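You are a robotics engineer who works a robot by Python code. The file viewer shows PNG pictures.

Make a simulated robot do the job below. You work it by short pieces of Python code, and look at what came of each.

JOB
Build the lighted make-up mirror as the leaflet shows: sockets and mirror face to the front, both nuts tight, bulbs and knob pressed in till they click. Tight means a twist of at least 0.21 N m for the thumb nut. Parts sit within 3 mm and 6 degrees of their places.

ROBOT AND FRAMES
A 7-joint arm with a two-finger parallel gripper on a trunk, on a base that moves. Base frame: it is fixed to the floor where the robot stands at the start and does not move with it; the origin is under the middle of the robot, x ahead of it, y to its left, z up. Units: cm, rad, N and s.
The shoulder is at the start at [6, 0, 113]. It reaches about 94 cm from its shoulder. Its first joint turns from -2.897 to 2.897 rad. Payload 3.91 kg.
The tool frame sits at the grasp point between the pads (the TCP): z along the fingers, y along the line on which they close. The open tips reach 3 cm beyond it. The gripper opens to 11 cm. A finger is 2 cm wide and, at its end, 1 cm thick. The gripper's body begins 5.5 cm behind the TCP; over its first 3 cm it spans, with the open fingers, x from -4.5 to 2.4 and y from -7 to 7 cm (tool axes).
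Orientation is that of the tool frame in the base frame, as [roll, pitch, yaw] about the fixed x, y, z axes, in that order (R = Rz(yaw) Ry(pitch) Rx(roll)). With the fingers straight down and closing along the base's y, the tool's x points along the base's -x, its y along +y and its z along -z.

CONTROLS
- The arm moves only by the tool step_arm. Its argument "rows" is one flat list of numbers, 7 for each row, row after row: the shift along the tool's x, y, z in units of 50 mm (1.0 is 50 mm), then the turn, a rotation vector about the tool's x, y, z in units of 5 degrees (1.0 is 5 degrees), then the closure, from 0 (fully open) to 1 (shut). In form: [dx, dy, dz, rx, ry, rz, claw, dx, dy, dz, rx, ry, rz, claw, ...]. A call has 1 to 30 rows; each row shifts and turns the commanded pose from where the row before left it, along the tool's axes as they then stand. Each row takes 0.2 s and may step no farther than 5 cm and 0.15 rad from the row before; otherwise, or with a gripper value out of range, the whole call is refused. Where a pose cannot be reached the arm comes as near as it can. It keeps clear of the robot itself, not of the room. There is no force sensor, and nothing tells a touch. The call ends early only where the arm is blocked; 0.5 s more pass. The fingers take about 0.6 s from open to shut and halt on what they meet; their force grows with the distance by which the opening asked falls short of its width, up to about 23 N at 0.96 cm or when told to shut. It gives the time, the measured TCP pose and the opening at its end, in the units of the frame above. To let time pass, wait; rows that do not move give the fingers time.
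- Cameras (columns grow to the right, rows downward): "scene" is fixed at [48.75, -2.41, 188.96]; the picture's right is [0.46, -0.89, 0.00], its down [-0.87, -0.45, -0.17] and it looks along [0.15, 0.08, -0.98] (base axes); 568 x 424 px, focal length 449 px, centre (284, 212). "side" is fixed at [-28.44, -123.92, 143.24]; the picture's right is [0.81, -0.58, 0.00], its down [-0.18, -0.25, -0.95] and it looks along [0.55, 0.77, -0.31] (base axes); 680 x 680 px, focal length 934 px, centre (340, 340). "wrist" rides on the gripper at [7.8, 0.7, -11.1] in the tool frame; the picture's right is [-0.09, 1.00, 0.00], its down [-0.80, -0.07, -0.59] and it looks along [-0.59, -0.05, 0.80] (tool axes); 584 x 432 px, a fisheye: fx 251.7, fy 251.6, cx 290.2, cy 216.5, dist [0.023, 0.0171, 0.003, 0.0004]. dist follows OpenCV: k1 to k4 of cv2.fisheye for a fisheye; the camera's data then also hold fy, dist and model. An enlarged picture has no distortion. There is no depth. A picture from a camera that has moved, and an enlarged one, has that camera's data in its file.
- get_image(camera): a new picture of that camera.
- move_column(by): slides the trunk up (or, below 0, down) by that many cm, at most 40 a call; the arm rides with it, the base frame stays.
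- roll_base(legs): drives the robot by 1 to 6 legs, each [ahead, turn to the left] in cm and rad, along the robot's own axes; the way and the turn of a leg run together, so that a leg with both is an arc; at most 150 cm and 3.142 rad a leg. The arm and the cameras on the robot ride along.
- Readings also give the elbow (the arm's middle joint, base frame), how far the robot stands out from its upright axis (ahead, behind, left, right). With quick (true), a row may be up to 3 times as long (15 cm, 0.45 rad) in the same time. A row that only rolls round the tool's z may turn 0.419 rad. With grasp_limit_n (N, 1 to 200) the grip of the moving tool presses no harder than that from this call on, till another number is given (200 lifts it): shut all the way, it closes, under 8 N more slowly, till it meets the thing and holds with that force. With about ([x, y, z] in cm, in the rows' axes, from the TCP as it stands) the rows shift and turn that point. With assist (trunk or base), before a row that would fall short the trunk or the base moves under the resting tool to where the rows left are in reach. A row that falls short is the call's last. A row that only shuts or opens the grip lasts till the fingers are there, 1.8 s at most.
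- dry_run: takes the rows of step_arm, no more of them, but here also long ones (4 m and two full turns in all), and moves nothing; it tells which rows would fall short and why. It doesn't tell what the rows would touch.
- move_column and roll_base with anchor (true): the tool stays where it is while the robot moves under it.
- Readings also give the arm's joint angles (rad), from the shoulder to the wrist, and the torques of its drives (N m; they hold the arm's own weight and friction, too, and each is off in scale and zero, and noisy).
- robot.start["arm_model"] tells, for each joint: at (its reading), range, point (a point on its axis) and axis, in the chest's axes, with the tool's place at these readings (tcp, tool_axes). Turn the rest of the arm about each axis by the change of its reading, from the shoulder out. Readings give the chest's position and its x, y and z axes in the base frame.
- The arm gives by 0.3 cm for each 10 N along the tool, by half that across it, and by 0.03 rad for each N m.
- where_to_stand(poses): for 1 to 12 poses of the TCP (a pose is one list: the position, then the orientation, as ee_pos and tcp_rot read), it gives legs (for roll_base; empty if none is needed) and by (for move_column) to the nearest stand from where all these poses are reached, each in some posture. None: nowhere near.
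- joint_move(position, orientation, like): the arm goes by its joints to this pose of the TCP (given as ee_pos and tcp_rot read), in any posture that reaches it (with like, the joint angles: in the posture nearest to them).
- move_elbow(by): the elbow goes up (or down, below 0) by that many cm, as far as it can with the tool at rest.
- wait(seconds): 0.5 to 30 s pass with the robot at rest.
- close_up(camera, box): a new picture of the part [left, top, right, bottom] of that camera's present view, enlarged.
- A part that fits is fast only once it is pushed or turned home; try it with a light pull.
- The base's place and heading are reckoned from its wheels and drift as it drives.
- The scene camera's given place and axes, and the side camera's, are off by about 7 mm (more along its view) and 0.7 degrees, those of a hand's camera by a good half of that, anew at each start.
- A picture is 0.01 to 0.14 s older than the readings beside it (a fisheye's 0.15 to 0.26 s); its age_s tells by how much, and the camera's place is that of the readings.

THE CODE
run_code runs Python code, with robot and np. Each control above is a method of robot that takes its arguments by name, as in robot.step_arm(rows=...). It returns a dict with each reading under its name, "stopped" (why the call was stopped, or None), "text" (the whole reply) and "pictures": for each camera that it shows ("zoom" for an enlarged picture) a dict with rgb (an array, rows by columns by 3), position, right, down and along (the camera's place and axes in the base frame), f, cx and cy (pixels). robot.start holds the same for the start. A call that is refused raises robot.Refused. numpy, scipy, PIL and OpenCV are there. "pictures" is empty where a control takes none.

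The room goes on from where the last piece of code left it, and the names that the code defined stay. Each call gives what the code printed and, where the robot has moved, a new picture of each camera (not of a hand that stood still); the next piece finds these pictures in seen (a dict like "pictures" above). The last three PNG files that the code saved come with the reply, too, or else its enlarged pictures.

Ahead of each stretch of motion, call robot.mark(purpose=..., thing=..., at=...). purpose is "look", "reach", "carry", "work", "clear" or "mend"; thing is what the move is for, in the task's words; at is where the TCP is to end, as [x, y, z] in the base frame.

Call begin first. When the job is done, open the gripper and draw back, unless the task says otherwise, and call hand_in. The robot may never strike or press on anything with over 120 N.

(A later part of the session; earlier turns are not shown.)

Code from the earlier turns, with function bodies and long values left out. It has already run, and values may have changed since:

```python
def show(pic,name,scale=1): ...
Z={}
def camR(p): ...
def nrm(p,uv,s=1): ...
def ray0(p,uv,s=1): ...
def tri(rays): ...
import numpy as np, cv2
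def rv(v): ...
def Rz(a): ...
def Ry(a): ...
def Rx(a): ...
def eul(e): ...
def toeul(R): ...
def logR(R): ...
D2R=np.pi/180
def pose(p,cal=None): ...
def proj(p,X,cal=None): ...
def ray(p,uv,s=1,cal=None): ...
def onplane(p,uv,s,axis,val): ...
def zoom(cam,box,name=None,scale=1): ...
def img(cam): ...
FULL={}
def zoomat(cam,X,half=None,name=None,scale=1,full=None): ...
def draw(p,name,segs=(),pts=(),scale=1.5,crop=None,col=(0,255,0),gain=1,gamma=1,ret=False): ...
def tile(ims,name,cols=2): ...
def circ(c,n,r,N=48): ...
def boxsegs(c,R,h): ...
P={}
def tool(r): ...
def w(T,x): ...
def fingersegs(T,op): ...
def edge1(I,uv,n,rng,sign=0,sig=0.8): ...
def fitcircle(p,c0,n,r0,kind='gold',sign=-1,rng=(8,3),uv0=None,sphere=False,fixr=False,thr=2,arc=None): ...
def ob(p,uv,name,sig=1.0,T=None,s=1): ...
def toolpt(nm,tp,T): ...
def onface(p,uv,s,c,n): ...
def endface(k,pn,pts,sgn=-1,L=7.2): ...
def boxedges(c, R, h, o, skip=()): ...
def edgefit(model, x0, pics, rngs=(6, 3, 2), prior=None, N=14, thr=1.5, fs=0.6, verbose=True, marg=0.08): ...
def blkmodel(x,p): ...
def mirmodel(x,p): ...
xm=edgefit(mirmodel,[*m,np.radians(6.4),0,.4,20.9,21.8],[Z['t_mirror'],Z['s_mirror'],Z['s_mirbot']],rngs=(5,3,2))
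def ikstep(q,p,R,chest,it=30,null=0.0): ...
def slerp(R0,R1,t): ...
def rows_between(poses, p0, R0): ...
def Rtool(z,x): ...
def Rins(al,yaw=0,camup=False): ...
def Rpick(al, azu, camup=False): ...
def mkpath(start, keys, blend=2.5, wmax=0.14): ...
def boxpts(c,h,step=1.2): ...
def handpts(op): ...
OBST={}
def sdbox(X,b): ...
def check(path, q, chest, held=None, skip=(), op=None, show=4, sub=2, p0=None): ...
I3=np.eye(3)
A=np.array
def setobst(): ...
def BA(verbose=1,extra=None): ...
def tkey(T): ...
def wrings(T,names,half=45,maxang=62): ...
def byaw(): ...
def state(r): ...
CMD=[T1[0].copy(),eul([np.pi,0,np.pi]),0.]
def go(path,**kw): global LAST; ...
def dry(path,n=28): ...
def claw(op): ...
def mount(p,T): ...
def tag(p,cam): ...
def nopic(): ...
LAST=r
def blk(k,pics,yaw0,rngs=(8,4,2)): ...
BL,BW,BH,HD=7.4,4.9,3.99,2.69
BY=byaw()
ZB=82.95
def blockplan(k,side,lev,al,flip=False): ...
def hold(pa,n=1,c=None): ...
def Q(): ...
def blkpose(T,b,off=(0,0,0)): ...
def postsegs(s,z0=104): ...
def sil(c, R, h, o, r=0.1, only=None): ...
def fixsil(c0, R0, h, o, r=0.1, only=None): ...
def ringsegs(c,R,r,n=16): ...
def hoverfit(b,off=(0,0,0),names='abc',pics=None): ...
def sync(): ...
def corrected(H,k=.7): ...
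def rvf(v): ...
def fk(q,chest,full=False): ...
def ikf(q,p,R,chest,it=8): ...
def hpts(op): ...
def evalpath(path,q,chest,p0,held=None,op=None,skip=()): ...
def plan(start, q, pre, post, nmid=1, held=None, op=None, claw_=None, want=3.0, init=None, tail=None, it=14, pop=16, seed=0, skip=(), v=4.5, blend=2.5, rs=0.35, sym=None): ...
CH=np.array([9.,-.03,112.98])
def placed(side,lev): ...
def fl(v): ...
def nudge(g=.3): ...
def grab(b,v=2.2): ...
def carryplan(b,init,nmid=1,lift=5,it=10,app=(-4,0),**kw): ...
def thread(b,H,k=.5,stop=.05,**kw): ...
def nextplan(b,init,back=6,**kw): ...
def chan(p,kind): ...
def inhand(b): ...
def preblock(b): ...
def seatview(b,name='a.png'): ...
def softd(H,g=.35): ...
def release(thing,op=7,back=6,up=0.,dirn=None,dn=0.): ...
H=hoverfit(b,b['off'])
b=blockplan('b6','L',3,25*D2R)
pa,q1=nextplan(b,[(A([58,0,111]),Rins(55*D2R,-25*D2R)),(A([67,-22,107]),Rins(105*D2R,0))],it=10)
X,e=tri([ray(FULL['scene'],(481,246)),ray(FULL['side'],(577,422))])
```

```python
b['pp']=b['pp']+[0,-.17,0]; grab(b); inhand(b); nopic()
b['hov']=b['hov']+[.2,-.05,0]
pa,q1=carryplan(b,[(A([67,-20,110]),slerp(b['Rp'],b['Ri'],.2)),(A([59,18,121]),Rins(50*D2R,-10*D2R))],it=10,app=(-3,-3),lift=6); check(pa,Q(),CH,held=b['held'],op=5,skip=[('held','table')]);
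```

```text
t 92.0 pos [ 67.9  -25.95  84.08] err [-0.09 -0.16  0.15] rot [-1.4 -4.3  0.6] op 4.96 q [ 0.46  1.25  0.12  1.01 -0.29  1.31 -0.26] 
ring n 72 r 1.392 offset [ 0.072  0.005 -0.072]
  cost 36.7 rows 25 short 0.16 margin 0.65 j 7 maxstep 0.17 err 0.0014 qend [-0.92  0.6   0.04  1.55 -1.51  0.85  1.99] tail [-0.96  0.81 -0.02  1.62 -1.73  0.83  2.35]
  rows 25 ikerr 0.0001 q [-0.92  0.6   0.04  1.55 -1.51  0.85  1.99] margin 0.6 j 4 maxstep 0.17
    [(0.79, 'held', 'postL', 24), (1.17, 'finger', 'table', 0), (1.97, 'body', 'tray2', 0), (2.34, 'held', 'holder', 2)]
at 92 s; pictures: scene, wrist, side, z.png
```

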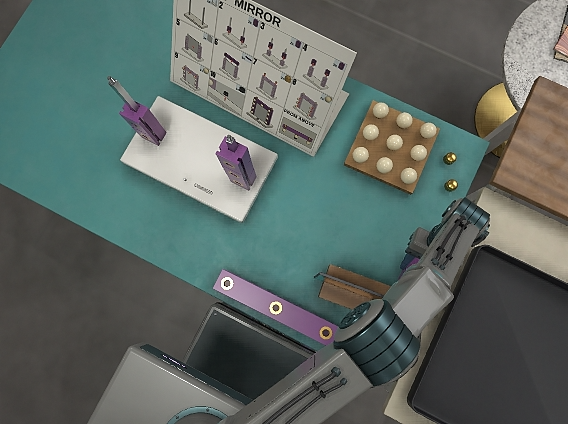

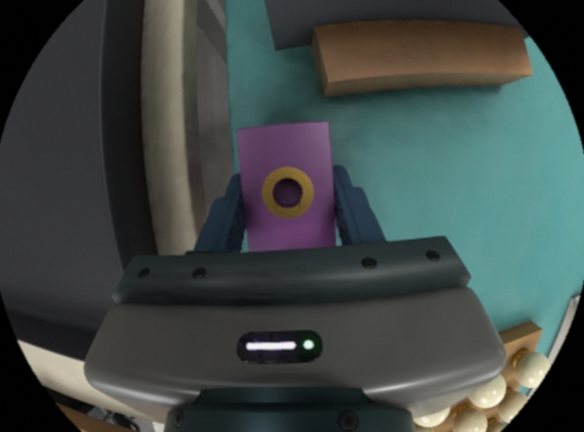

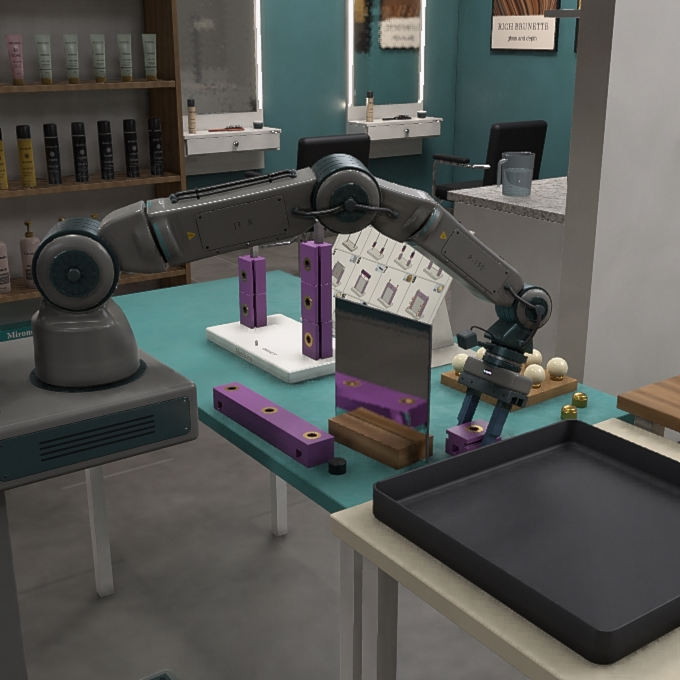

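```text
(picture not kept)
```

```python
robot.mark(purpose='carry',thing='sixth side block onto the left post',at=fl(b['seat']))
r=go(hold(pa,2)); H=hoverfit(b,b['off'])
```

```text
t 97.6 pos [ 66.55  45.01 117.18] err [ 0.05 -0.02 -0.04] rot [ 1.5 -0.5  0.8] op 4.96 q [-0.89  0.6   0.07  1.56 -1.52  0.86  1.99] 
  n 273 med 0.38 inl 1.0
block-vs-reading [-0.221  0.056 -0.03 ] tool [-0.259  0.036 -0.048] [-1.1 -1.3 -0.4] post [ 0.002 -0.001]
hole bottom [ 69.115  45.138 112.599] need shift [-0.124 -0.077  0.   ] need rot mrad [-19.1   6.8 -13.1]
at 98 s; pictures: scene, wrist, side, a.png
```

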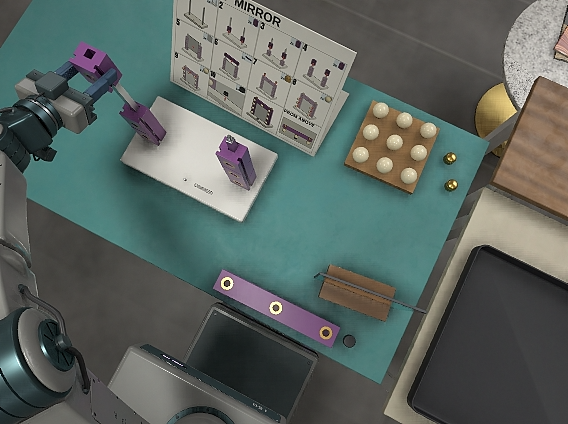

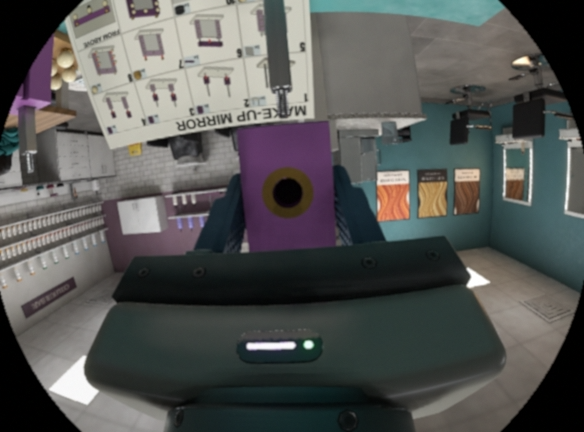

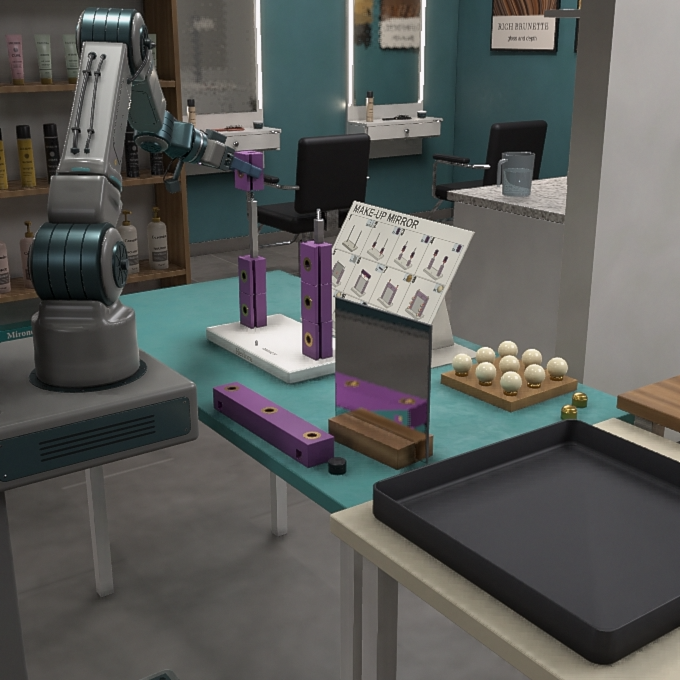

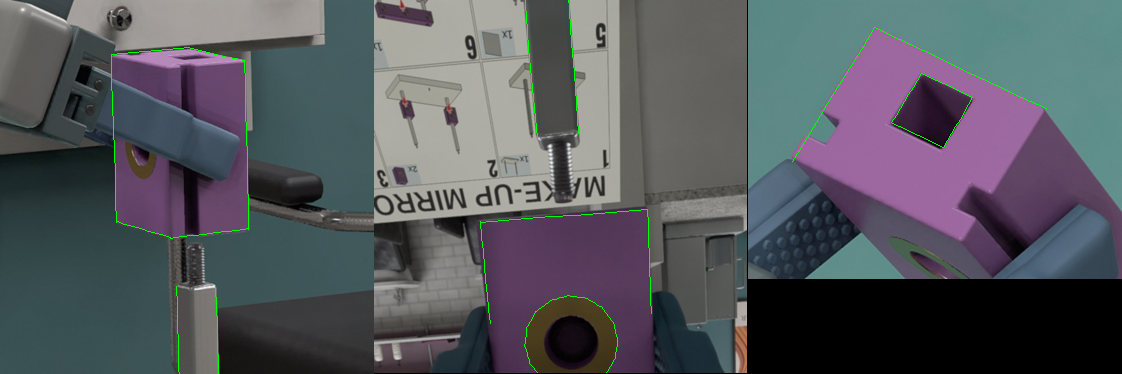

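```python
softd(H); thread(b,H,k=.4,stop=-.08); seatview(b); placed('L',3)
Z['t_mirror2']=zoom('scene',[305,250,435,347]); Z['s_mirror2']=zoom('side',[290,285,490,485]); Z['s_mirbot2']=zoom('side',[370,375,483,488])
xm=edgefit(mirmodel,xm,[Z['t_mirror2'],Z['s_mirror2'],Z['s_mirbot2']],rngs=(8,5,3,2)); print('mirror',xm,np.degrees(xm[3:5]))
OBST['mirror']=(xm[:3]-[0,0,11],Rz(xm[3]),A([.22,10.45,11]))
MG=3.5; Rm=Rz(xm[3])@Rtool([0,0,-1],[0,1,0]); pm=xm[:3]-[0,0,MG]
st=(CMD[0]-CMD[1][:,2]*6,CMD[1],claw(7)); q_=ikstep(Q(),st[0],st[1],CH)[0]
pa,q1=plan(st,q_,[],[(pm+[0,0,MG+5.5],Rm,claw(4),3.5)],tail=[(pm,None,None,3)],init=[(A([55,15,110]),slerp(st[1],Rm,.5))],it=10); check(pa,q_,CH);
```

```text
t 100.5 pos [ 66.6   44.96 102.65] err [ 0.19 -0.03  0.35] rot [ 4.  -6.2 -2.9] op 4.96 q [-0.93  0.84  0.02  1.61 -1.75  0.86  2.37] 
[-0.15, -19.83, 0.28, -4.86, 0.08, 0.01, -0.13]
  n 229 med 0.24 inl 1.0
mirror [ 56.152 -15.715 102.706   0.113   0.001   0.412  20.972  21.921] [6.474 0.044]
  cost 27.2 rows 18 short 0.0 margin 0.52 j 4 maxstep 0.17 err 0.002 qend [ 0.25  0.3  -0.13  1.97  0.05  0.88  1.05] tail [ 0.27  0.43 -0.12  2.04  0.08  0.68  1.03]
  rows 18 ikerr 0.0001 q [ 0.25  0.3  -0.13  1.97  0.05  0.88  1.05] margin 0.42 j 4 maxstep 0.17
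    [(2.25, 'finger', 'colL', 0), (3.07, 'finger', 'mirror', 17), (4.41, 'finger', 'postL', 1), (5.16, 'finger', 'colR', 6)]
at 101 s; pictures: scene, wrist, side, a.png
```

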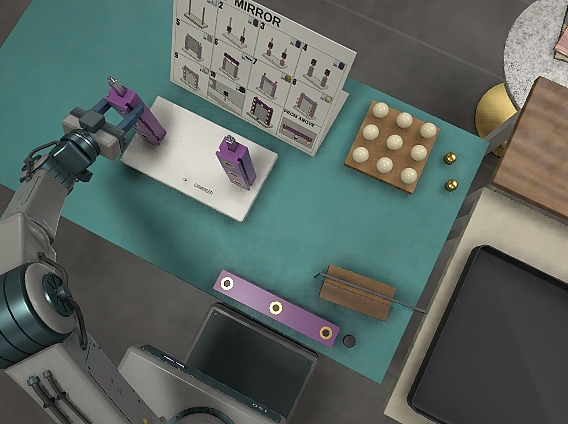

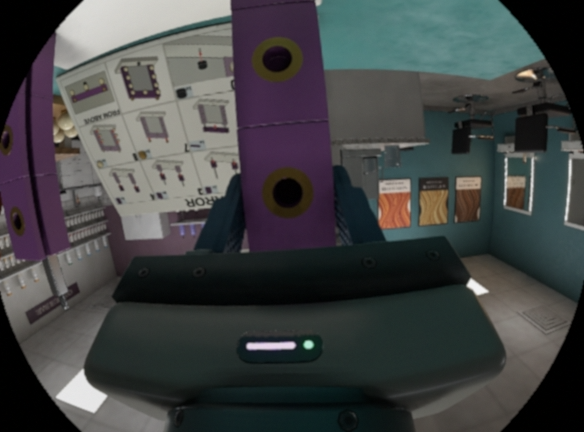

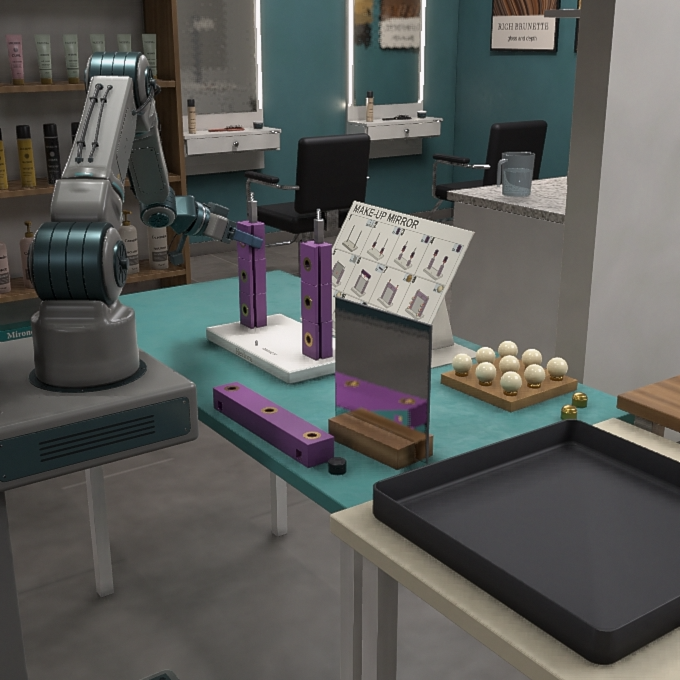

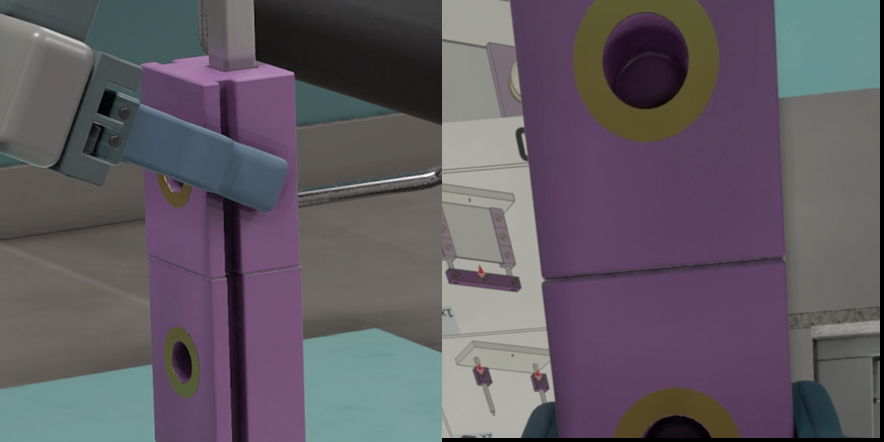

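```python
release('sixth side block'); nudge(); robot.mark(purpose='reach',thing='mirror',at=fl(pm))
r=go(hold(pa,2)); nudge(); FULL['wrist']=img('wrist'); T=tool(LAST)
pw=zoomat('wrist',xm[:3]-[0,0,0],half=90)
ims=[draw(pw,None,segs=[e[:2] for e in mirmodel(xm,pw)]+[[xm[:3]+Rz(xm[3])@[s*.21,-10,0],xm[:3]+Rz(xm[3])@[s*.21,10,0]] for s in(-1,1)],scale=.72,gamma=.7,ret=True)]
ZT={}
for s in 'LR':
    ZT[s]=p=zoomat('scene',A([*P['post'+s][:2],105.15])+[-.7,0,0],half=22); ims.append(draw(p,None,scale=1,gamma=.8,ret=True))
ims[0].save('a.png'); tile(ims[1:],'b.png')
```

```text
t 102.1 pos [ 60.93  45.27 104.94] err [-0.05  0.19  0.09] rot [-0.2  3.8 -2.8] op 6.96 q [-1.    0.73  0.05  1.74 -1.7   0.93  2.37] 
t 106.4 pos [ 56.13 -15.71 108.16] err [-0.02  0.01 -0.05] rot [ 1.5 -4.5  0.2] op 4.0 q [ 0.24  0.3  -0.15  1.97  0.06  0.87  1.04]
at 106 s; pictures: scene, wrist, side, a.png, b.png
```

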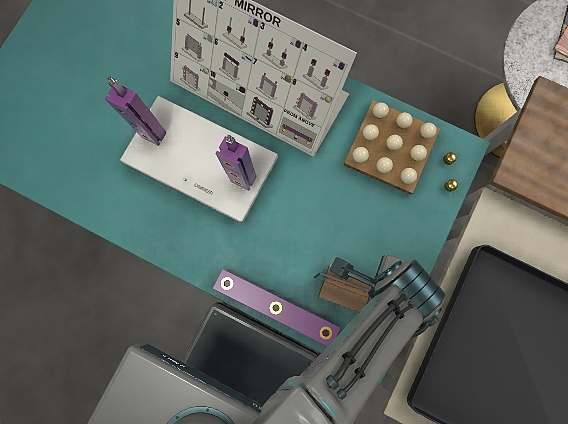

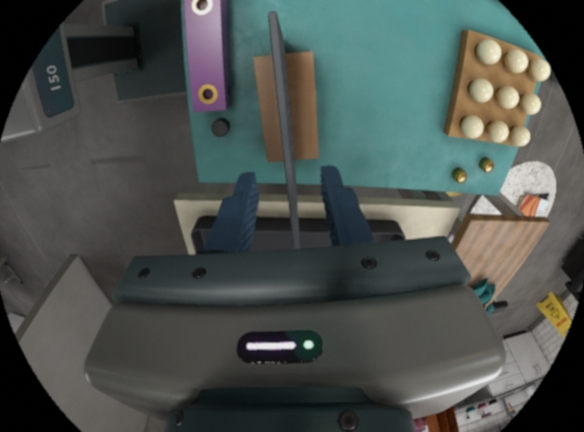

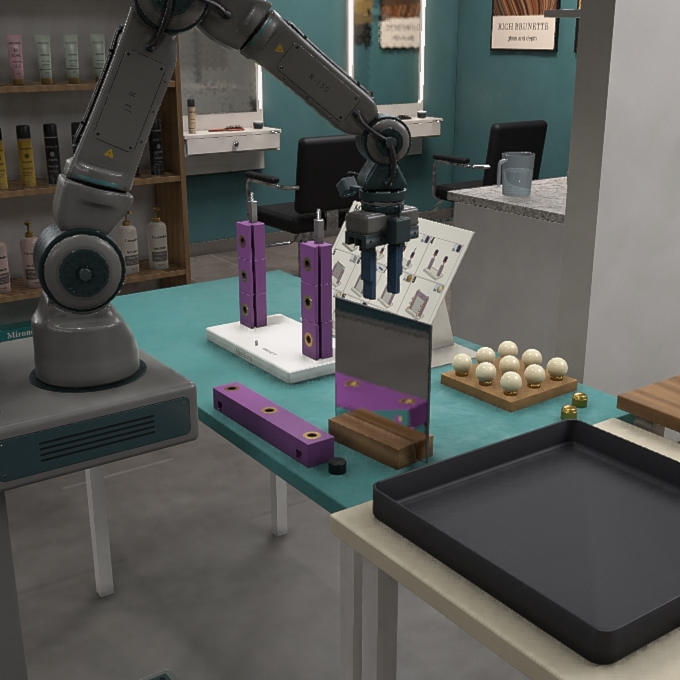

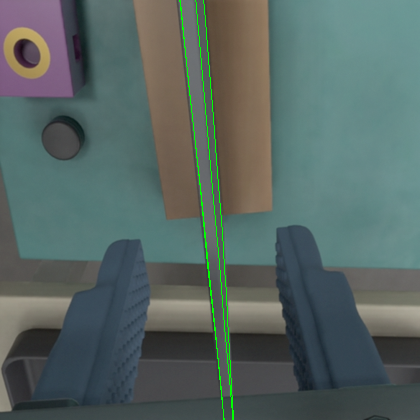

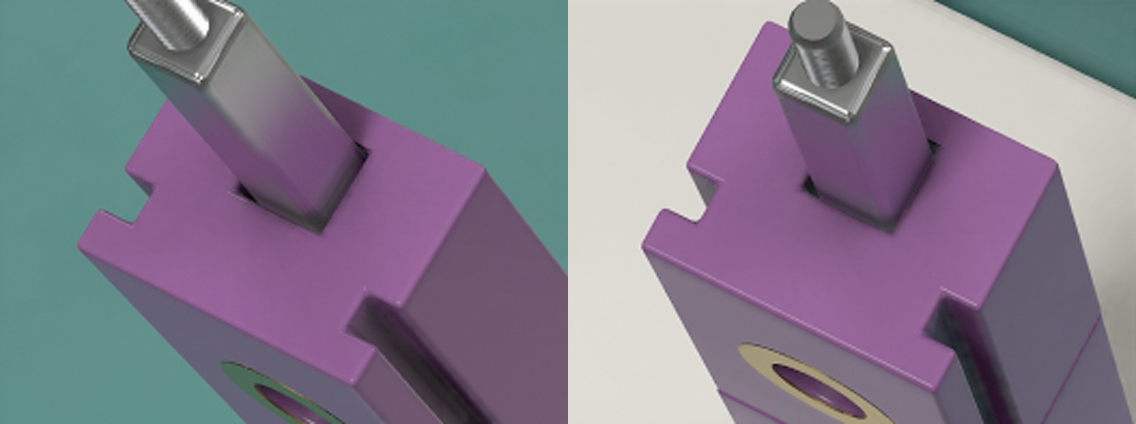

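```python
COL={}
for s in 'LR':
    X=P['post'+s]; c0=A([X[0]-(HD-BH/2),X[1],ZB+2.5*BL]); ps=zoomat('side',c0+[0,0,1],half=40); pt=ZT[s]; h=A([BH,BW,BL])/2; R0=Rz(BY)
    FS={id(p):fixsil(c0,R0,h,pose(p)[0]) for p in(ps,pt)}
    FS[id(ps)]=[e for e in FS[id(ps)] if max(e[0][2],e[1][2])>0]+ringsegs(A([-BH/2,0,0]),Ry(np.pi/2),1.4)
    FS[id(pt)]=[e for e in FS[id(pt)] if max(e[0][2],e[1][2])>0]+[(A([-BH/2+.03,-BW/2,BL/2-.03]),A([-BH/2+.03,BW/2,BL/2-.03]))]
    def m(x,p): R=Rz(x[3])@R0; return [(c0+x[:3]+R@a,c0+x[:3]+R@b_) for a,b_ in FS[id(p)]]
    x=edgefit(m,np.zeros(4),[ps,pt],rngs=(10,6,3,2)); print(s,c0+x[:3],x[:3],np.degrees(x[3]+BY)); COL[s]=(c0+x[:3],x[3]+BY)
zc=(COL['L'][0][2]+COL['R'][0][2])/2+BL/2
G={}
for s,pts in[('L',[(367,292),(347,330),(401,307),(374,347)]),('R',[(154,183),(131,222),(121,168),(97,209)])]:
    X=A([onplane(ZT[s],uv,1,2,zc) for uv in pts]); print(s,X); G[s]=X[:2].mean(0)
print('top',zc,'groove bottoms',G,np.linalg.norm(G['L']-G['R']))
robot.mark(purpose='reach',thing='mirror',at=fl(pm))
pa=mkpath(CMD,[(pm+[0,0,5],Rm,claw(3),3),(pm,None,claw(2),2.5)],blend=1.5); r=go(hold(pa,1,1)); nopic()
```

```text
n 329 med 0.25 inl 1.0
L [ 68.31   45.079 101.643] [0.016 0.017 0.193] -0.36563088628953155
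  n 330 med 0.27 inl 1.0
R [ 68.2    20.181 101.64 ] [0.06  0.093 0.19 ] -0.09006363982471453
L [[ 67.694  43.16  105.342]
 [ 67.027  43.123 105.342]
 [ 67.715  42.572 105.342]
 [ 66.973  42.615 105.342]]
R [[ 67.624  21.991 105.342]
 [ 66.937  22.012 105.342]
 [ 67.61   22.542 105.342]
 [ 66.888  22.562 105.342]]
top 105.3415593392502 groove bottoms {'L': array([ 67.361,  43.142, 105.342]), 'R': array([ 67.28 ,  22.002, 105.342])} 21.140143642883594
t 108.4 pos [ 55.98 -15.79  99.31] err [-0.17 -0.07  0.1 ] rot [ 1.3 -2.5  0.2] op 0.48 q [ 0.28  0.45 -0.1   2.05  0.08  0.64  1.02]
at 108 s; pictures: scene, wrist, side, z.png
```

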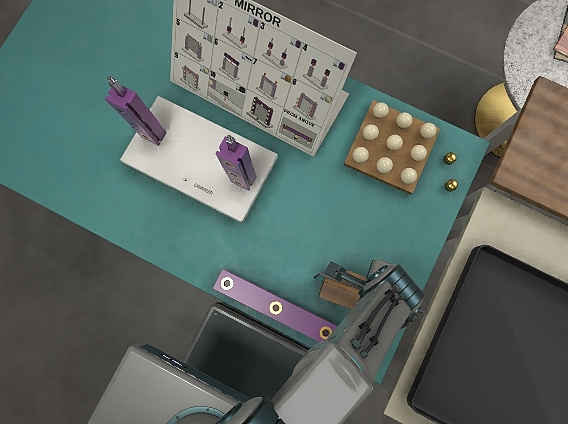

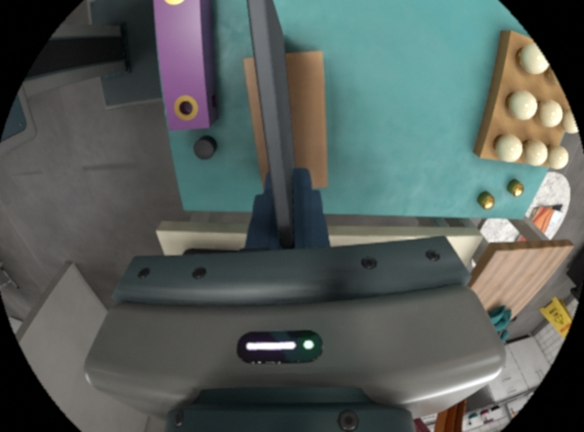

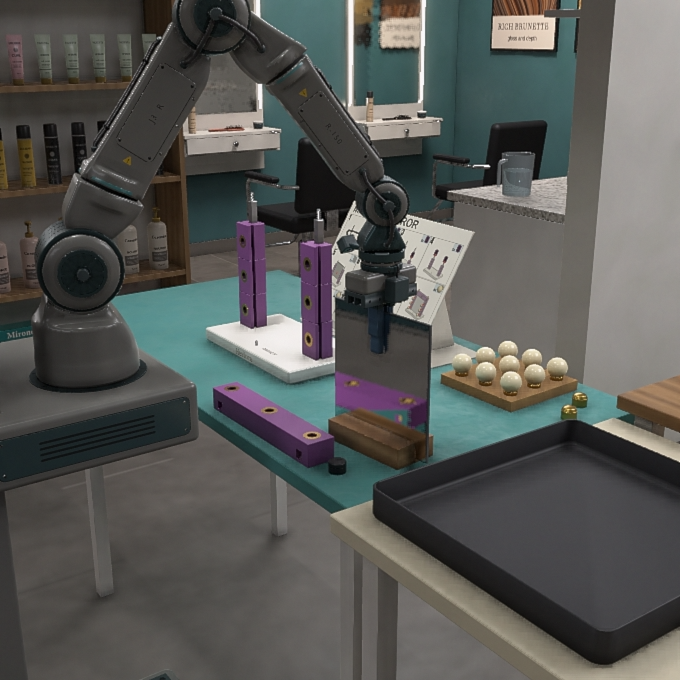

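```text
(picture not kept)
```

```python
MW,MH,MT=20.95,21.95,.42
gy=np.arctan2(*(G['L']-G['R'])[[1,0]])-np.pi/2; gc=(G['L']+G['R'])/2; Rmi=Rz(gy)@Rtool([0,0,-1],[0,1,0])
hm=gc+[.15,0,.8+MH-MG]; held=boxpts([0,0,MH/2-MG],[MW/2,MT/2,MH/2],1.5); OBST.pop('mirror')
for s in'LR': OBST['col'+s]=(A([*COL[s][0][:2],(ZB+zc)/2]),Rz(BY),A([BH,BW,zc-ZB])/2)
pa=mkpath(CMD,[(pm+[0,0,4.5],None,1,1.5),(A([57,-8,111]),slerp(Rm,Rmi,.3),1,3.5),(A([60.5,29,126]),Rmi,1,4),(hm+[-3.5,0,2.2],None,1,3),(hm+[0,0,1.8],None,1,2),(hm,None,1,1.2)],blend=2.5)
q1=check(pa,Q(),CH,held=held,op=.5,skip=[('held','holder'),('held','table')],show=6); check(mkpath(pa[-1],[(hm-[0,0,zc+.8-ZB],None,1,3)]),q1,CH,op=.5)
robot.mark(purpose='carry',thing='mirror into the grooves',at=fl(hm-[0,0,zc+.8-ZB]))
r=go(hold(pa,2))
def mirpose(T): return w(T,[0,0,MH/2-MG]),T[1]
T=tool(LAST); c,Rr=mirpose(T); sg=boxsegs(c,Rr,[MW/2,MT/2,MH/2]); FULL['wrist']=img('wrist')
ims=[]
for s in'LR':
    ims.append(draw(zoomat('scene',G[s],half=20),None,segs=sg,pts=[G[s]],scale=.9,gamma=.8,ret=True))
tile(ims,'a.png'); ims=[]
for s in'LR':
    ims.append(draw(zoomat('side',G[s],half=25),None,segs=sg,pts=[G[s]],scale=.75,gamma=.7,ret=True))
tile(ims,'b.png'); ims=[]
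for s in'LR':
    ims.append(draw(zoomat('wrist',G[s],half=30),None,segs=sg,pts=[G[s]],scale=.87,gamma=.7,ret=True))
tile(ims,'c.png')
```

```text
rows 24 ikerr 0.0001 q [-0.49  0.69  0.14  0.85 -0.09  1.61  2.17] margin 0.37 j 6 maxstep 0.15
    [(0.8, 'held', 'colL', 23), (0.8, 'held', 'colR', 23), (1.44, 'held', 'postR', 23), (1.47, 'held', 'postL', 22), (7.52, 'held', 'bar', 0), (8.14, 'held', 'tray2', 0)]
  rows 11 ikerr 0.0001 q [-0.48  0.8   0.13  1.32 -0.11  1.03  2.2 ] margin 0.4 j 6 maxstep 0.08
    [(2.17, 'cam', 'postL', 10), (5.65, 'body', 'colR', 10), (6.27, 'cam', 'colL', 10), (7.31, 'body', 'postR', 10)]
t 113.7 pos [ 67.55  32.38 124.72] err [ 0.08 -0.19  0.13] rot [4.  1.6 2. ] op 0.49 q [-0.5   0.68  0.11  0.85 -0.07  1.61  2.16]
at 114 s; pictures: scene, wrist, side, a.png, b.png, c.png
```

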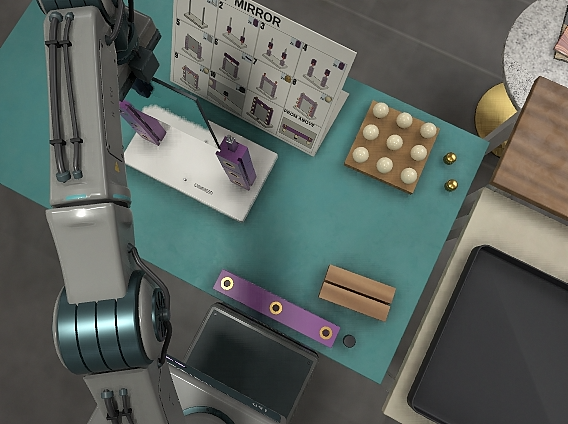

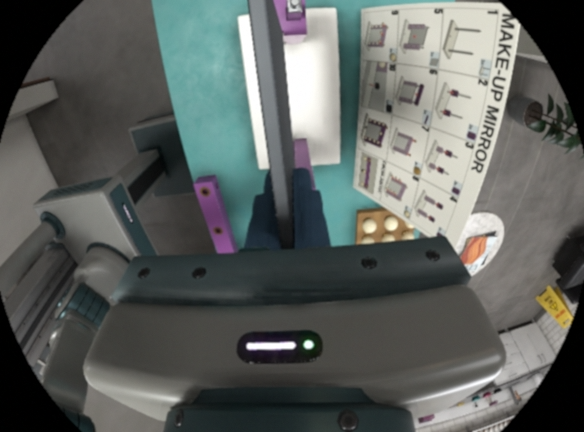

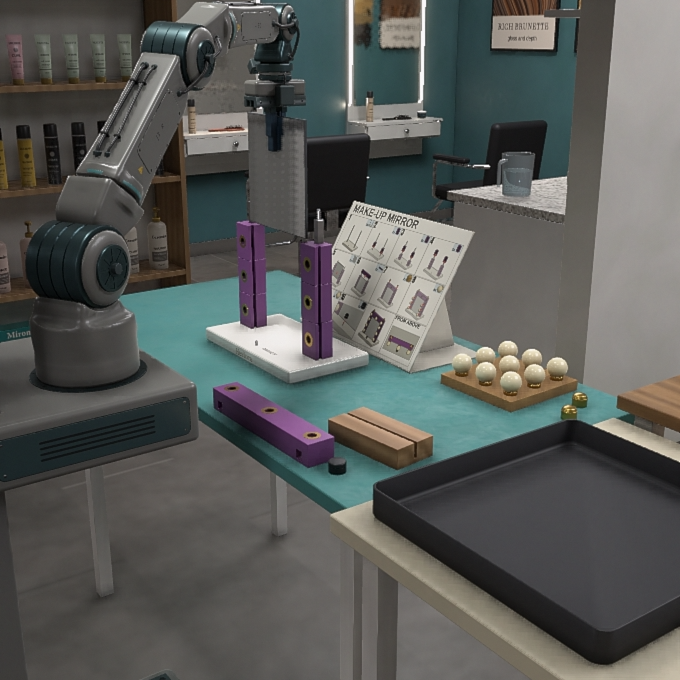

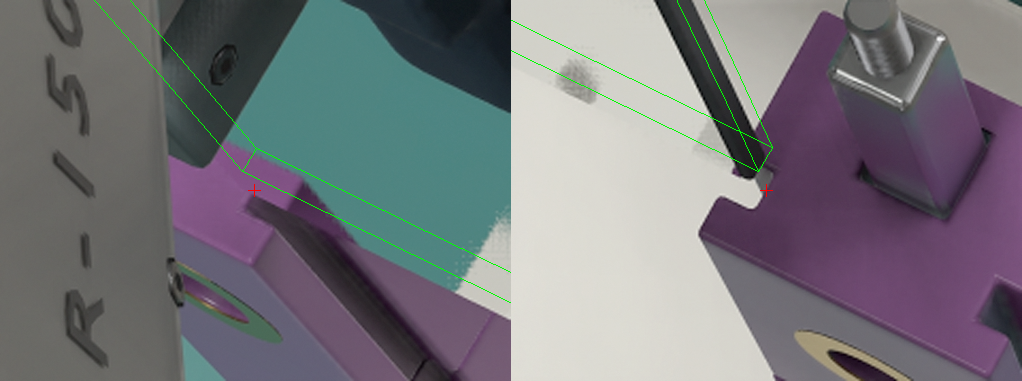

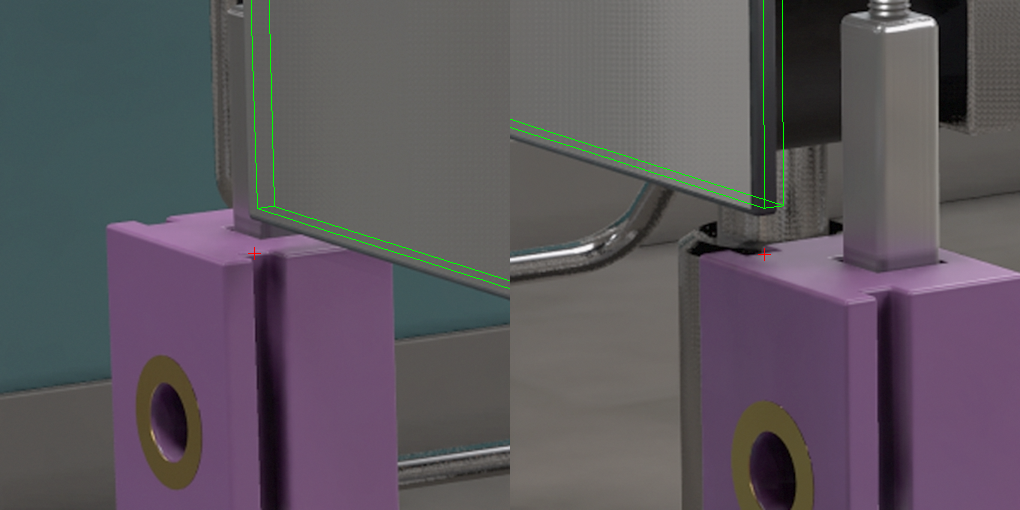

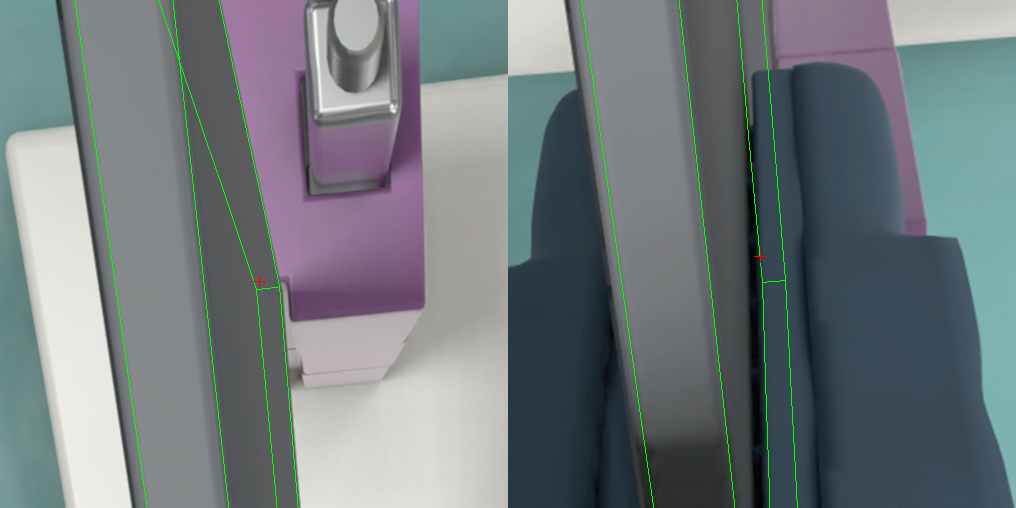

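```python
def mirfit():
    T=tool(LAST); c0,R0=mirpose(T); h=A([MW/2,MT/2,MH/2])
    cs=[c0+R0@(h*[a,0,b_]) for a in(-1,1) for b_ in(-1,1)]
    pics=[zoomat('side',X,half=40) for X in cs]+[zoomat('scene',cs[0],half=40),zoomat('scene',cs[1],half=30)]
    FS={}
    for p in pics:
        S=fixsil(c0,R0,h,pose(p)[0],r=.05); S=[e for e in S if np.linalg.norm(e[0]-e[1])>5]
        if p['cam']=='scene':
            S=[e for e in S if e[0][0]+e[1][0]<-15 or e[0][2]+e[1][2]<-15]
            S+=[(A([-h[0]+.03,s*h[1],-h[2]]),A([-h[0]+.03,s*h[1],h[2]])) for s in(-1,1) if abs(s*h[1]-[e for e in S if e[0][0]+e[1][0]<-15][0][0][1])>.2]
        FS[id(p)]=[(a+(b_-a)*i/4,a+(b_-a)*(i+1)/4) for a,b_ in S for i in range(4)]
    def m(x,p): R=rv(x[3:6])@R0; return [(c0+x[:3]+R@a,c0+x[:3]+R@b_) for a,b_ in FS[id(p)]]
    x=edgefit(m,np.zeros(6),pics,rngs=(14,8,4,2),N=8,prior=lambda x:np.concatenate([x[:3]/.5,x[3:]/.02]))
    c=c0+x[:3]; R=rv(x[3:6])@R0; print('vs reading',x[:3],(x[3:]*1000).round(1))
    B={'L':c+R@(h*[1,0,1]),'R':c+R@(h*[-1,0,1])}; print({s:(B[s],B[s]-G[s]) for s in B})
    er=logR(Rmi@R.T); print('need rot',(er*1000).round(1))
    tile([draw(p,None,segs=m(x,p),scale=.55 if p['cam']=='side' else .66,gamma=.7,ret=True) for p in pics],'a.png',3)
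    return dict(hole=(B['L']+B['R'])/2,er=er,d=(gc-(B['L']+B['R'])/2)*[1,1,0])
H=mirfit(); print(H)
```

```text
n 190 med 0.3 inl 0.97
vs reading [-0.094  0.145 -0.19 ] [-2.1  1.4  4.2]
{'L': (array([ 67.386,  43.051, 106.099]), array([ 0.025, -0.091,  0.758])), 'R': (array([ 67.437,  22.101, 106.06 ]), array([0.157, 0.099, 0.719]))}
need rot [-1.9 -2.9 -6.2]
{'hole': array([ 67.411,  32.576, 106.08 ]), 'er': array([-0.002, -0.003, -0.006]), 'd': array([-0.091, -0.004, -0.   ])}
at 114 s; pictures: a.png
```

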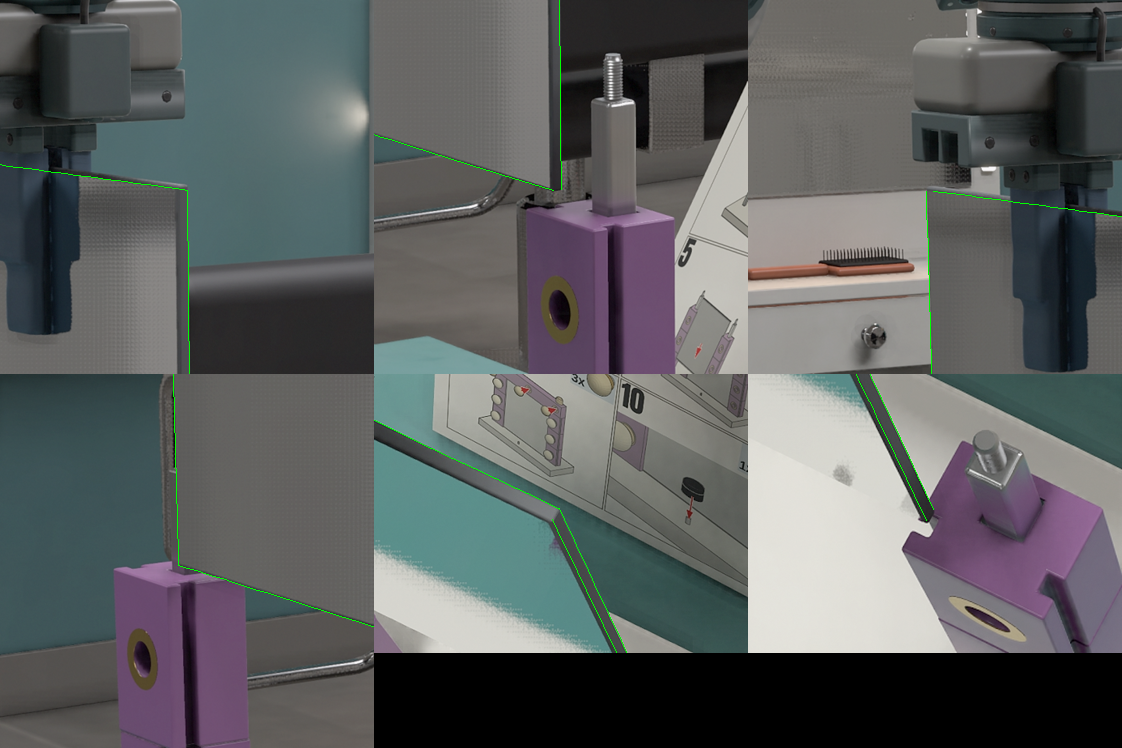

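```python
E=rv(H['er']*.8); hp=H['hole']; p1=hp+E@(CMD[0]-hp)+H['d']+[0,-.03,0]; R1=E@CMD[1]; zb=hp[2]
pa=mkpath(CMD,[(p1-[0,0,.4],R1,1,.4),(p1-[0,0,1.5],None,1,.5),(p1-[0,0,3.7],None,1,1)],blend=1.5)
t0=LAST['joint torques']; r=go(hold(pa,1)); print(t0,r['joint torques'])
ims=[draw(zoomat('side',G[s]-[0,0,1],half=30),None,scale=.6,gamma=.7,ret=True) for s in'LR']+[draw(zoomat('scene',G['R'],half=20),None,scale=.7,gamma=.8,ret=True)]
tile(ims,'a.png',3)
```

```text
t 115.6 pos [ 67.02  32.97 121.78] err [-0.32  0.4   0.89] rot [-13.6  -8.1   3.1] op 0.47 q [-0.49  0.67  0.15  0.96 -0.11  1.51  2.19] 
[-0.36, -24.08, 0.62, -9.23, 0.05, 0.0, 0.01] [4.75, -13.4, -2.36, -1.73, -0.97, 0.83, 0.04]
at 116 s; pictures: scene, wrist, side, a.png
```

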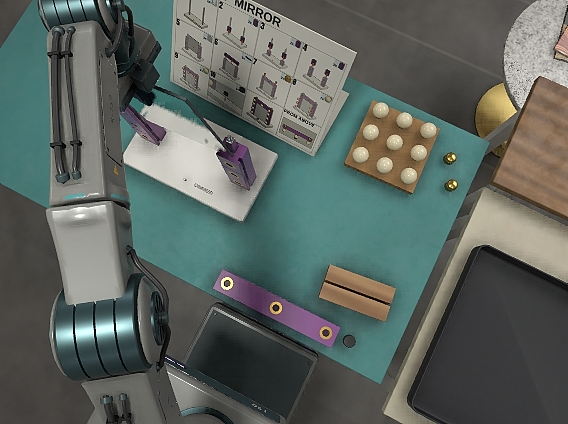

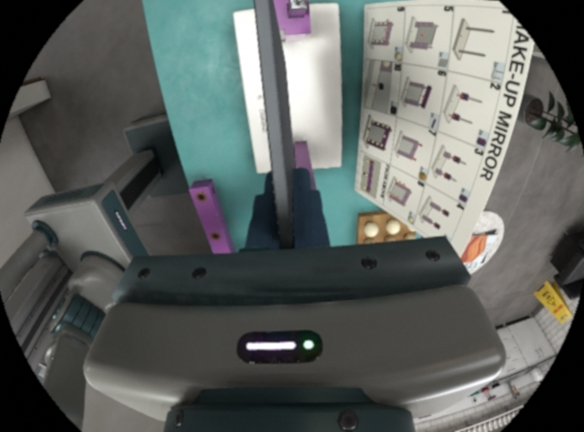

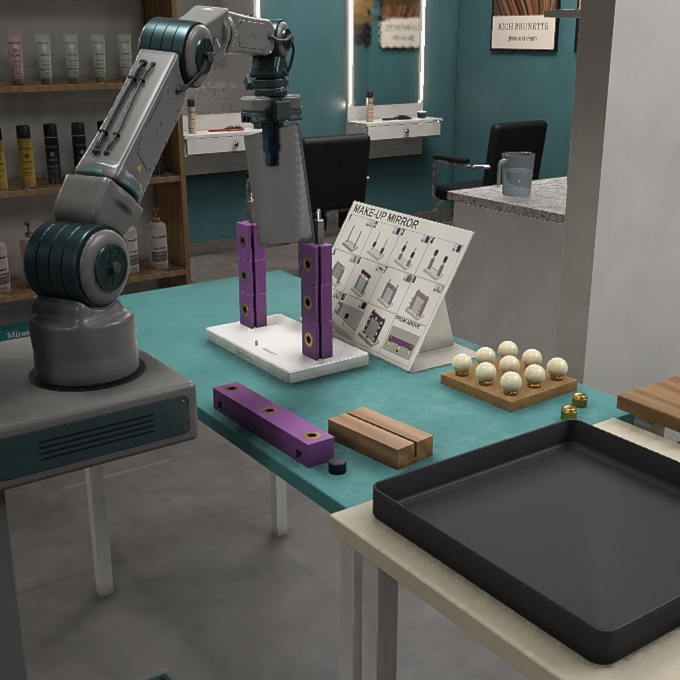

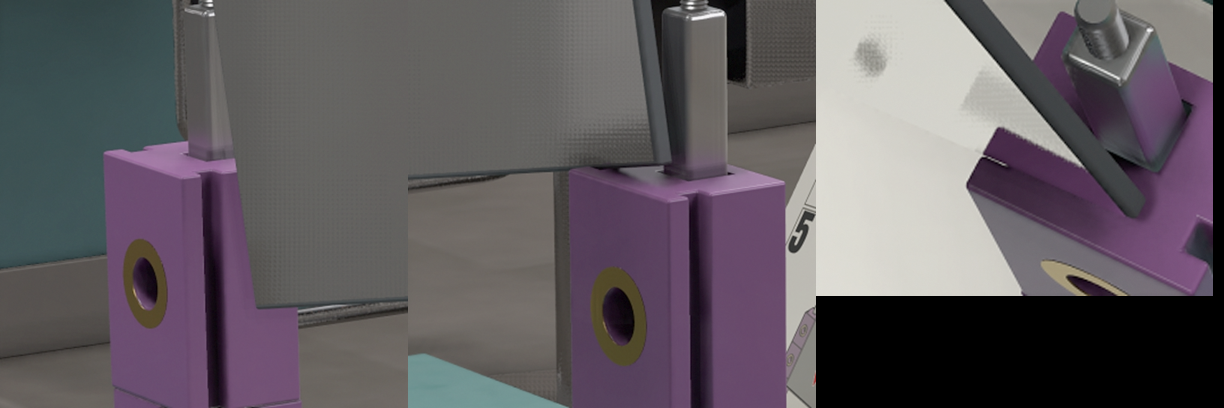

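```python
T=tool(LAST); h=A([MW/2,MT/2,MH/2])
ps=zoom('side',[225,105,385,265]); 
def mir_rot(T,ang,sh):
    R=T[1]@Ry(ang); piv=w(T,[sh[0],0,sh[1]]); return piv+R@[0,0,MH/2-MG],R
c0,R0=mir_rot(T,0,(0,0))
ims=[]
for ang in(-.2,):
    c,R=mir_rot(T,ang,(0,0)); draw(ps,'a.png',segs=boxsegs(c,R,h)+sum([boxsegs(COL[s][0],Rz(COL[s][1]),A([BH,BW,BL])/2) for s in'LR'],[]),scale=1.3,gamma=.8)
```

```text
at 116 s; pictures: a.png
```

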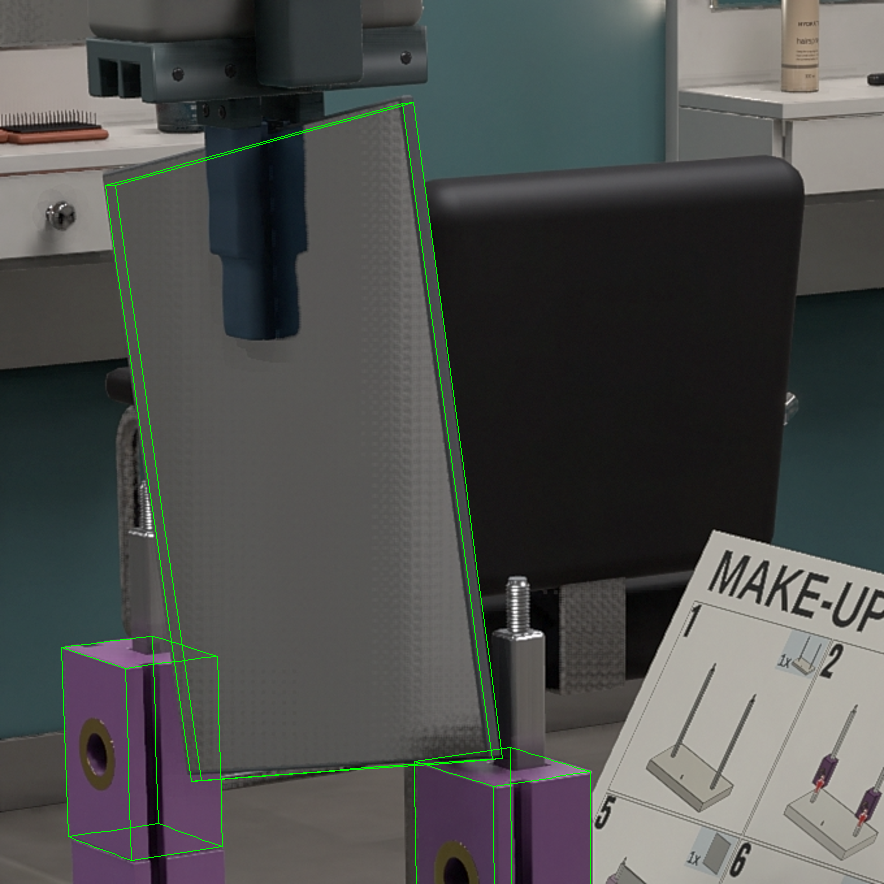

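```python
MIN=[np.array([0,0,MH/2-MG]),np.eye(3)]   # mirror centre and axes in the tool frame
MIN=[Ry(-.2)@A([0,0,MH/2-MG])+[0,0,-.2],Ry(-.2)]
def mirpose(T): return w(T,MIN[0]),T[1]@MIN[1]
def mirfit(show=True,rngs=(14,8,4,2)):
    T=tool(LAST); c0,R0=mirpose(T); h=A([MW/2,MT/2,MH/2])
    cs=[c0+R0@(h*[a,0,b_]) for a in(-1,1) for b_ in(-1,1)]
    pics=[zoomat('side',X,half=40) for X in cs]+[zoomat('scene',cs[0],half=40),zoomat('scene',cs[1],half=30)]
    FS={}
    for p in pics:
        S=fixsil(c0,R0,h,pose(p)[0],r=.05); S=[e for e in S if np.linalg.norm(e[0]-e[1])>5]
        if p['cam']=='scene': S=[e for e in S if e[0][0]+e[1][0]<-15 or e[0][2]+e[1][2]<-15]
        FS[id(p)]=[(a+(b_-a)*i/4,a+(b_-a)*(i+1)/4) for a,b_ in S for i in range(4)]
    def m(x,p): R=rv(x[3:6])@R0; return [(c0+x[:3]+R@a,c0+x[:3]+R@b_) for a,b_ in FS[id(p)]]
    x=edgefit(m,np.zeros(6),pics,rngs=rngs,N=8,prior=lambda x:np.concatenate([x[:3]/.5,x[3:]/.02]))
    c=c0+x[:3]; R=rv(x[3:6])@R0; print('vs model',x[:3],(x[3:]*1000).round(1))
    B={'L':c+R@(h*[1,0,1]),'R':c+R@(h*[-1,0,1])}; print({s:(B[s]-G[s]) for s in B})
    er=logR(Rmi@R.T); print('need rot',(er*1000).round(1))
    if show: tile([draw(p,None,segs=m(x,p),scale=.45 if p['cam']=='side' else .54,gamma=.7,ret=True) for p in pics],'a.png',3)
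    return dict(c=c,R=R,B=B,er=er)
H=mirfit(rngs=(24,14,8,4,2)); T=tool(LAST)
MIN=[(H['c']-A([-.1,.08,-.15])-T[0])@T[1],T[1].T@H['R']]; print(MIN[0],logR(MIN[1]))
a=logR(MIN[1])[1]; MIN=[MIN[0]*[1,0,1],Ry(a)]
def toolfor(cornerR,th):
    # tool pose that puts the mirror's lower right corner at cornerR, the right corner low by th rad
    Rr=rv(Rz(gy)[:,0]*th)@Rmi; c=cornerR-Rr@(A([-MW/2,0,MH/2])); Rt=Rr@MIN[1].T; return c-Rt@MIN[0],Rt
TH=.03; p2,R2=toolfor(G['R']+[.1,.22,.55],TH); print(p2,CMD[0])
held=MIN[0]+boxpts([0,0,0],[MW/2,MT/2,MH/2],.7)@MIN[1].T
pa=mkpath(CMD,[(CMD[0]+[0,0,4.2],None,1,1.5),(p2+[0,0,1.6],R2,1,1.2,3),(p2,None,1,.8)],blend=1.5)
for p,R,c in pa:
    X=p+held@R.T; print(np.round([sdbox(X,OBST[k]).min() for k in('colL','colR','postL','postR')],2),end=' ')
check(pa,Q(),CH,op=.5)
```

```text
n 144 med 0.31 inl 1.0
vs model [-0.519 -0.788  0.161] [12.2 -1.2 10.5]
{'L': array([-0.681, -4.502, -3.362]), 'R': array([-0.553, -3.882,  0.857])}
need rot [202.8  11.8  -7.3]
[-2.36  -0.411  6.824] [-0.002 -0.188 -0.01 ]
[ 67.422  33.193 124.348] [ 67.336  32.565 120.892]
[ 3.48 -0.4   4.04  0.69] [3.72 0.68 4.27 0.69] [3.96 2.02 4.52 0.69] [3.78 2.92 4.47 0.68] [2.7  2.95 3.7  0.65] [2.07 2.64 2.67 0.62] [2.43 2.16 1.72 1.2 ] [2.09 1.48 1.39 1.44] [1.42 0.81 1.39 1.42] [1.17 0.55 1.39 1.42]   rows 10 ikerr 0.0001 q [-0.38  0.61  0.23  1.01  0.05  1.41  2.13] margin 0.41 j 6 maxstep 0.05
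    [(12.63, 'finger', 'postR', 0), (12.66, 'finger', 'postL', 0), (15.78, 'finger', 'colR', 0), (15.86, 'finger', 'colL', 0)]
at 116 s; pictures: a.png
```

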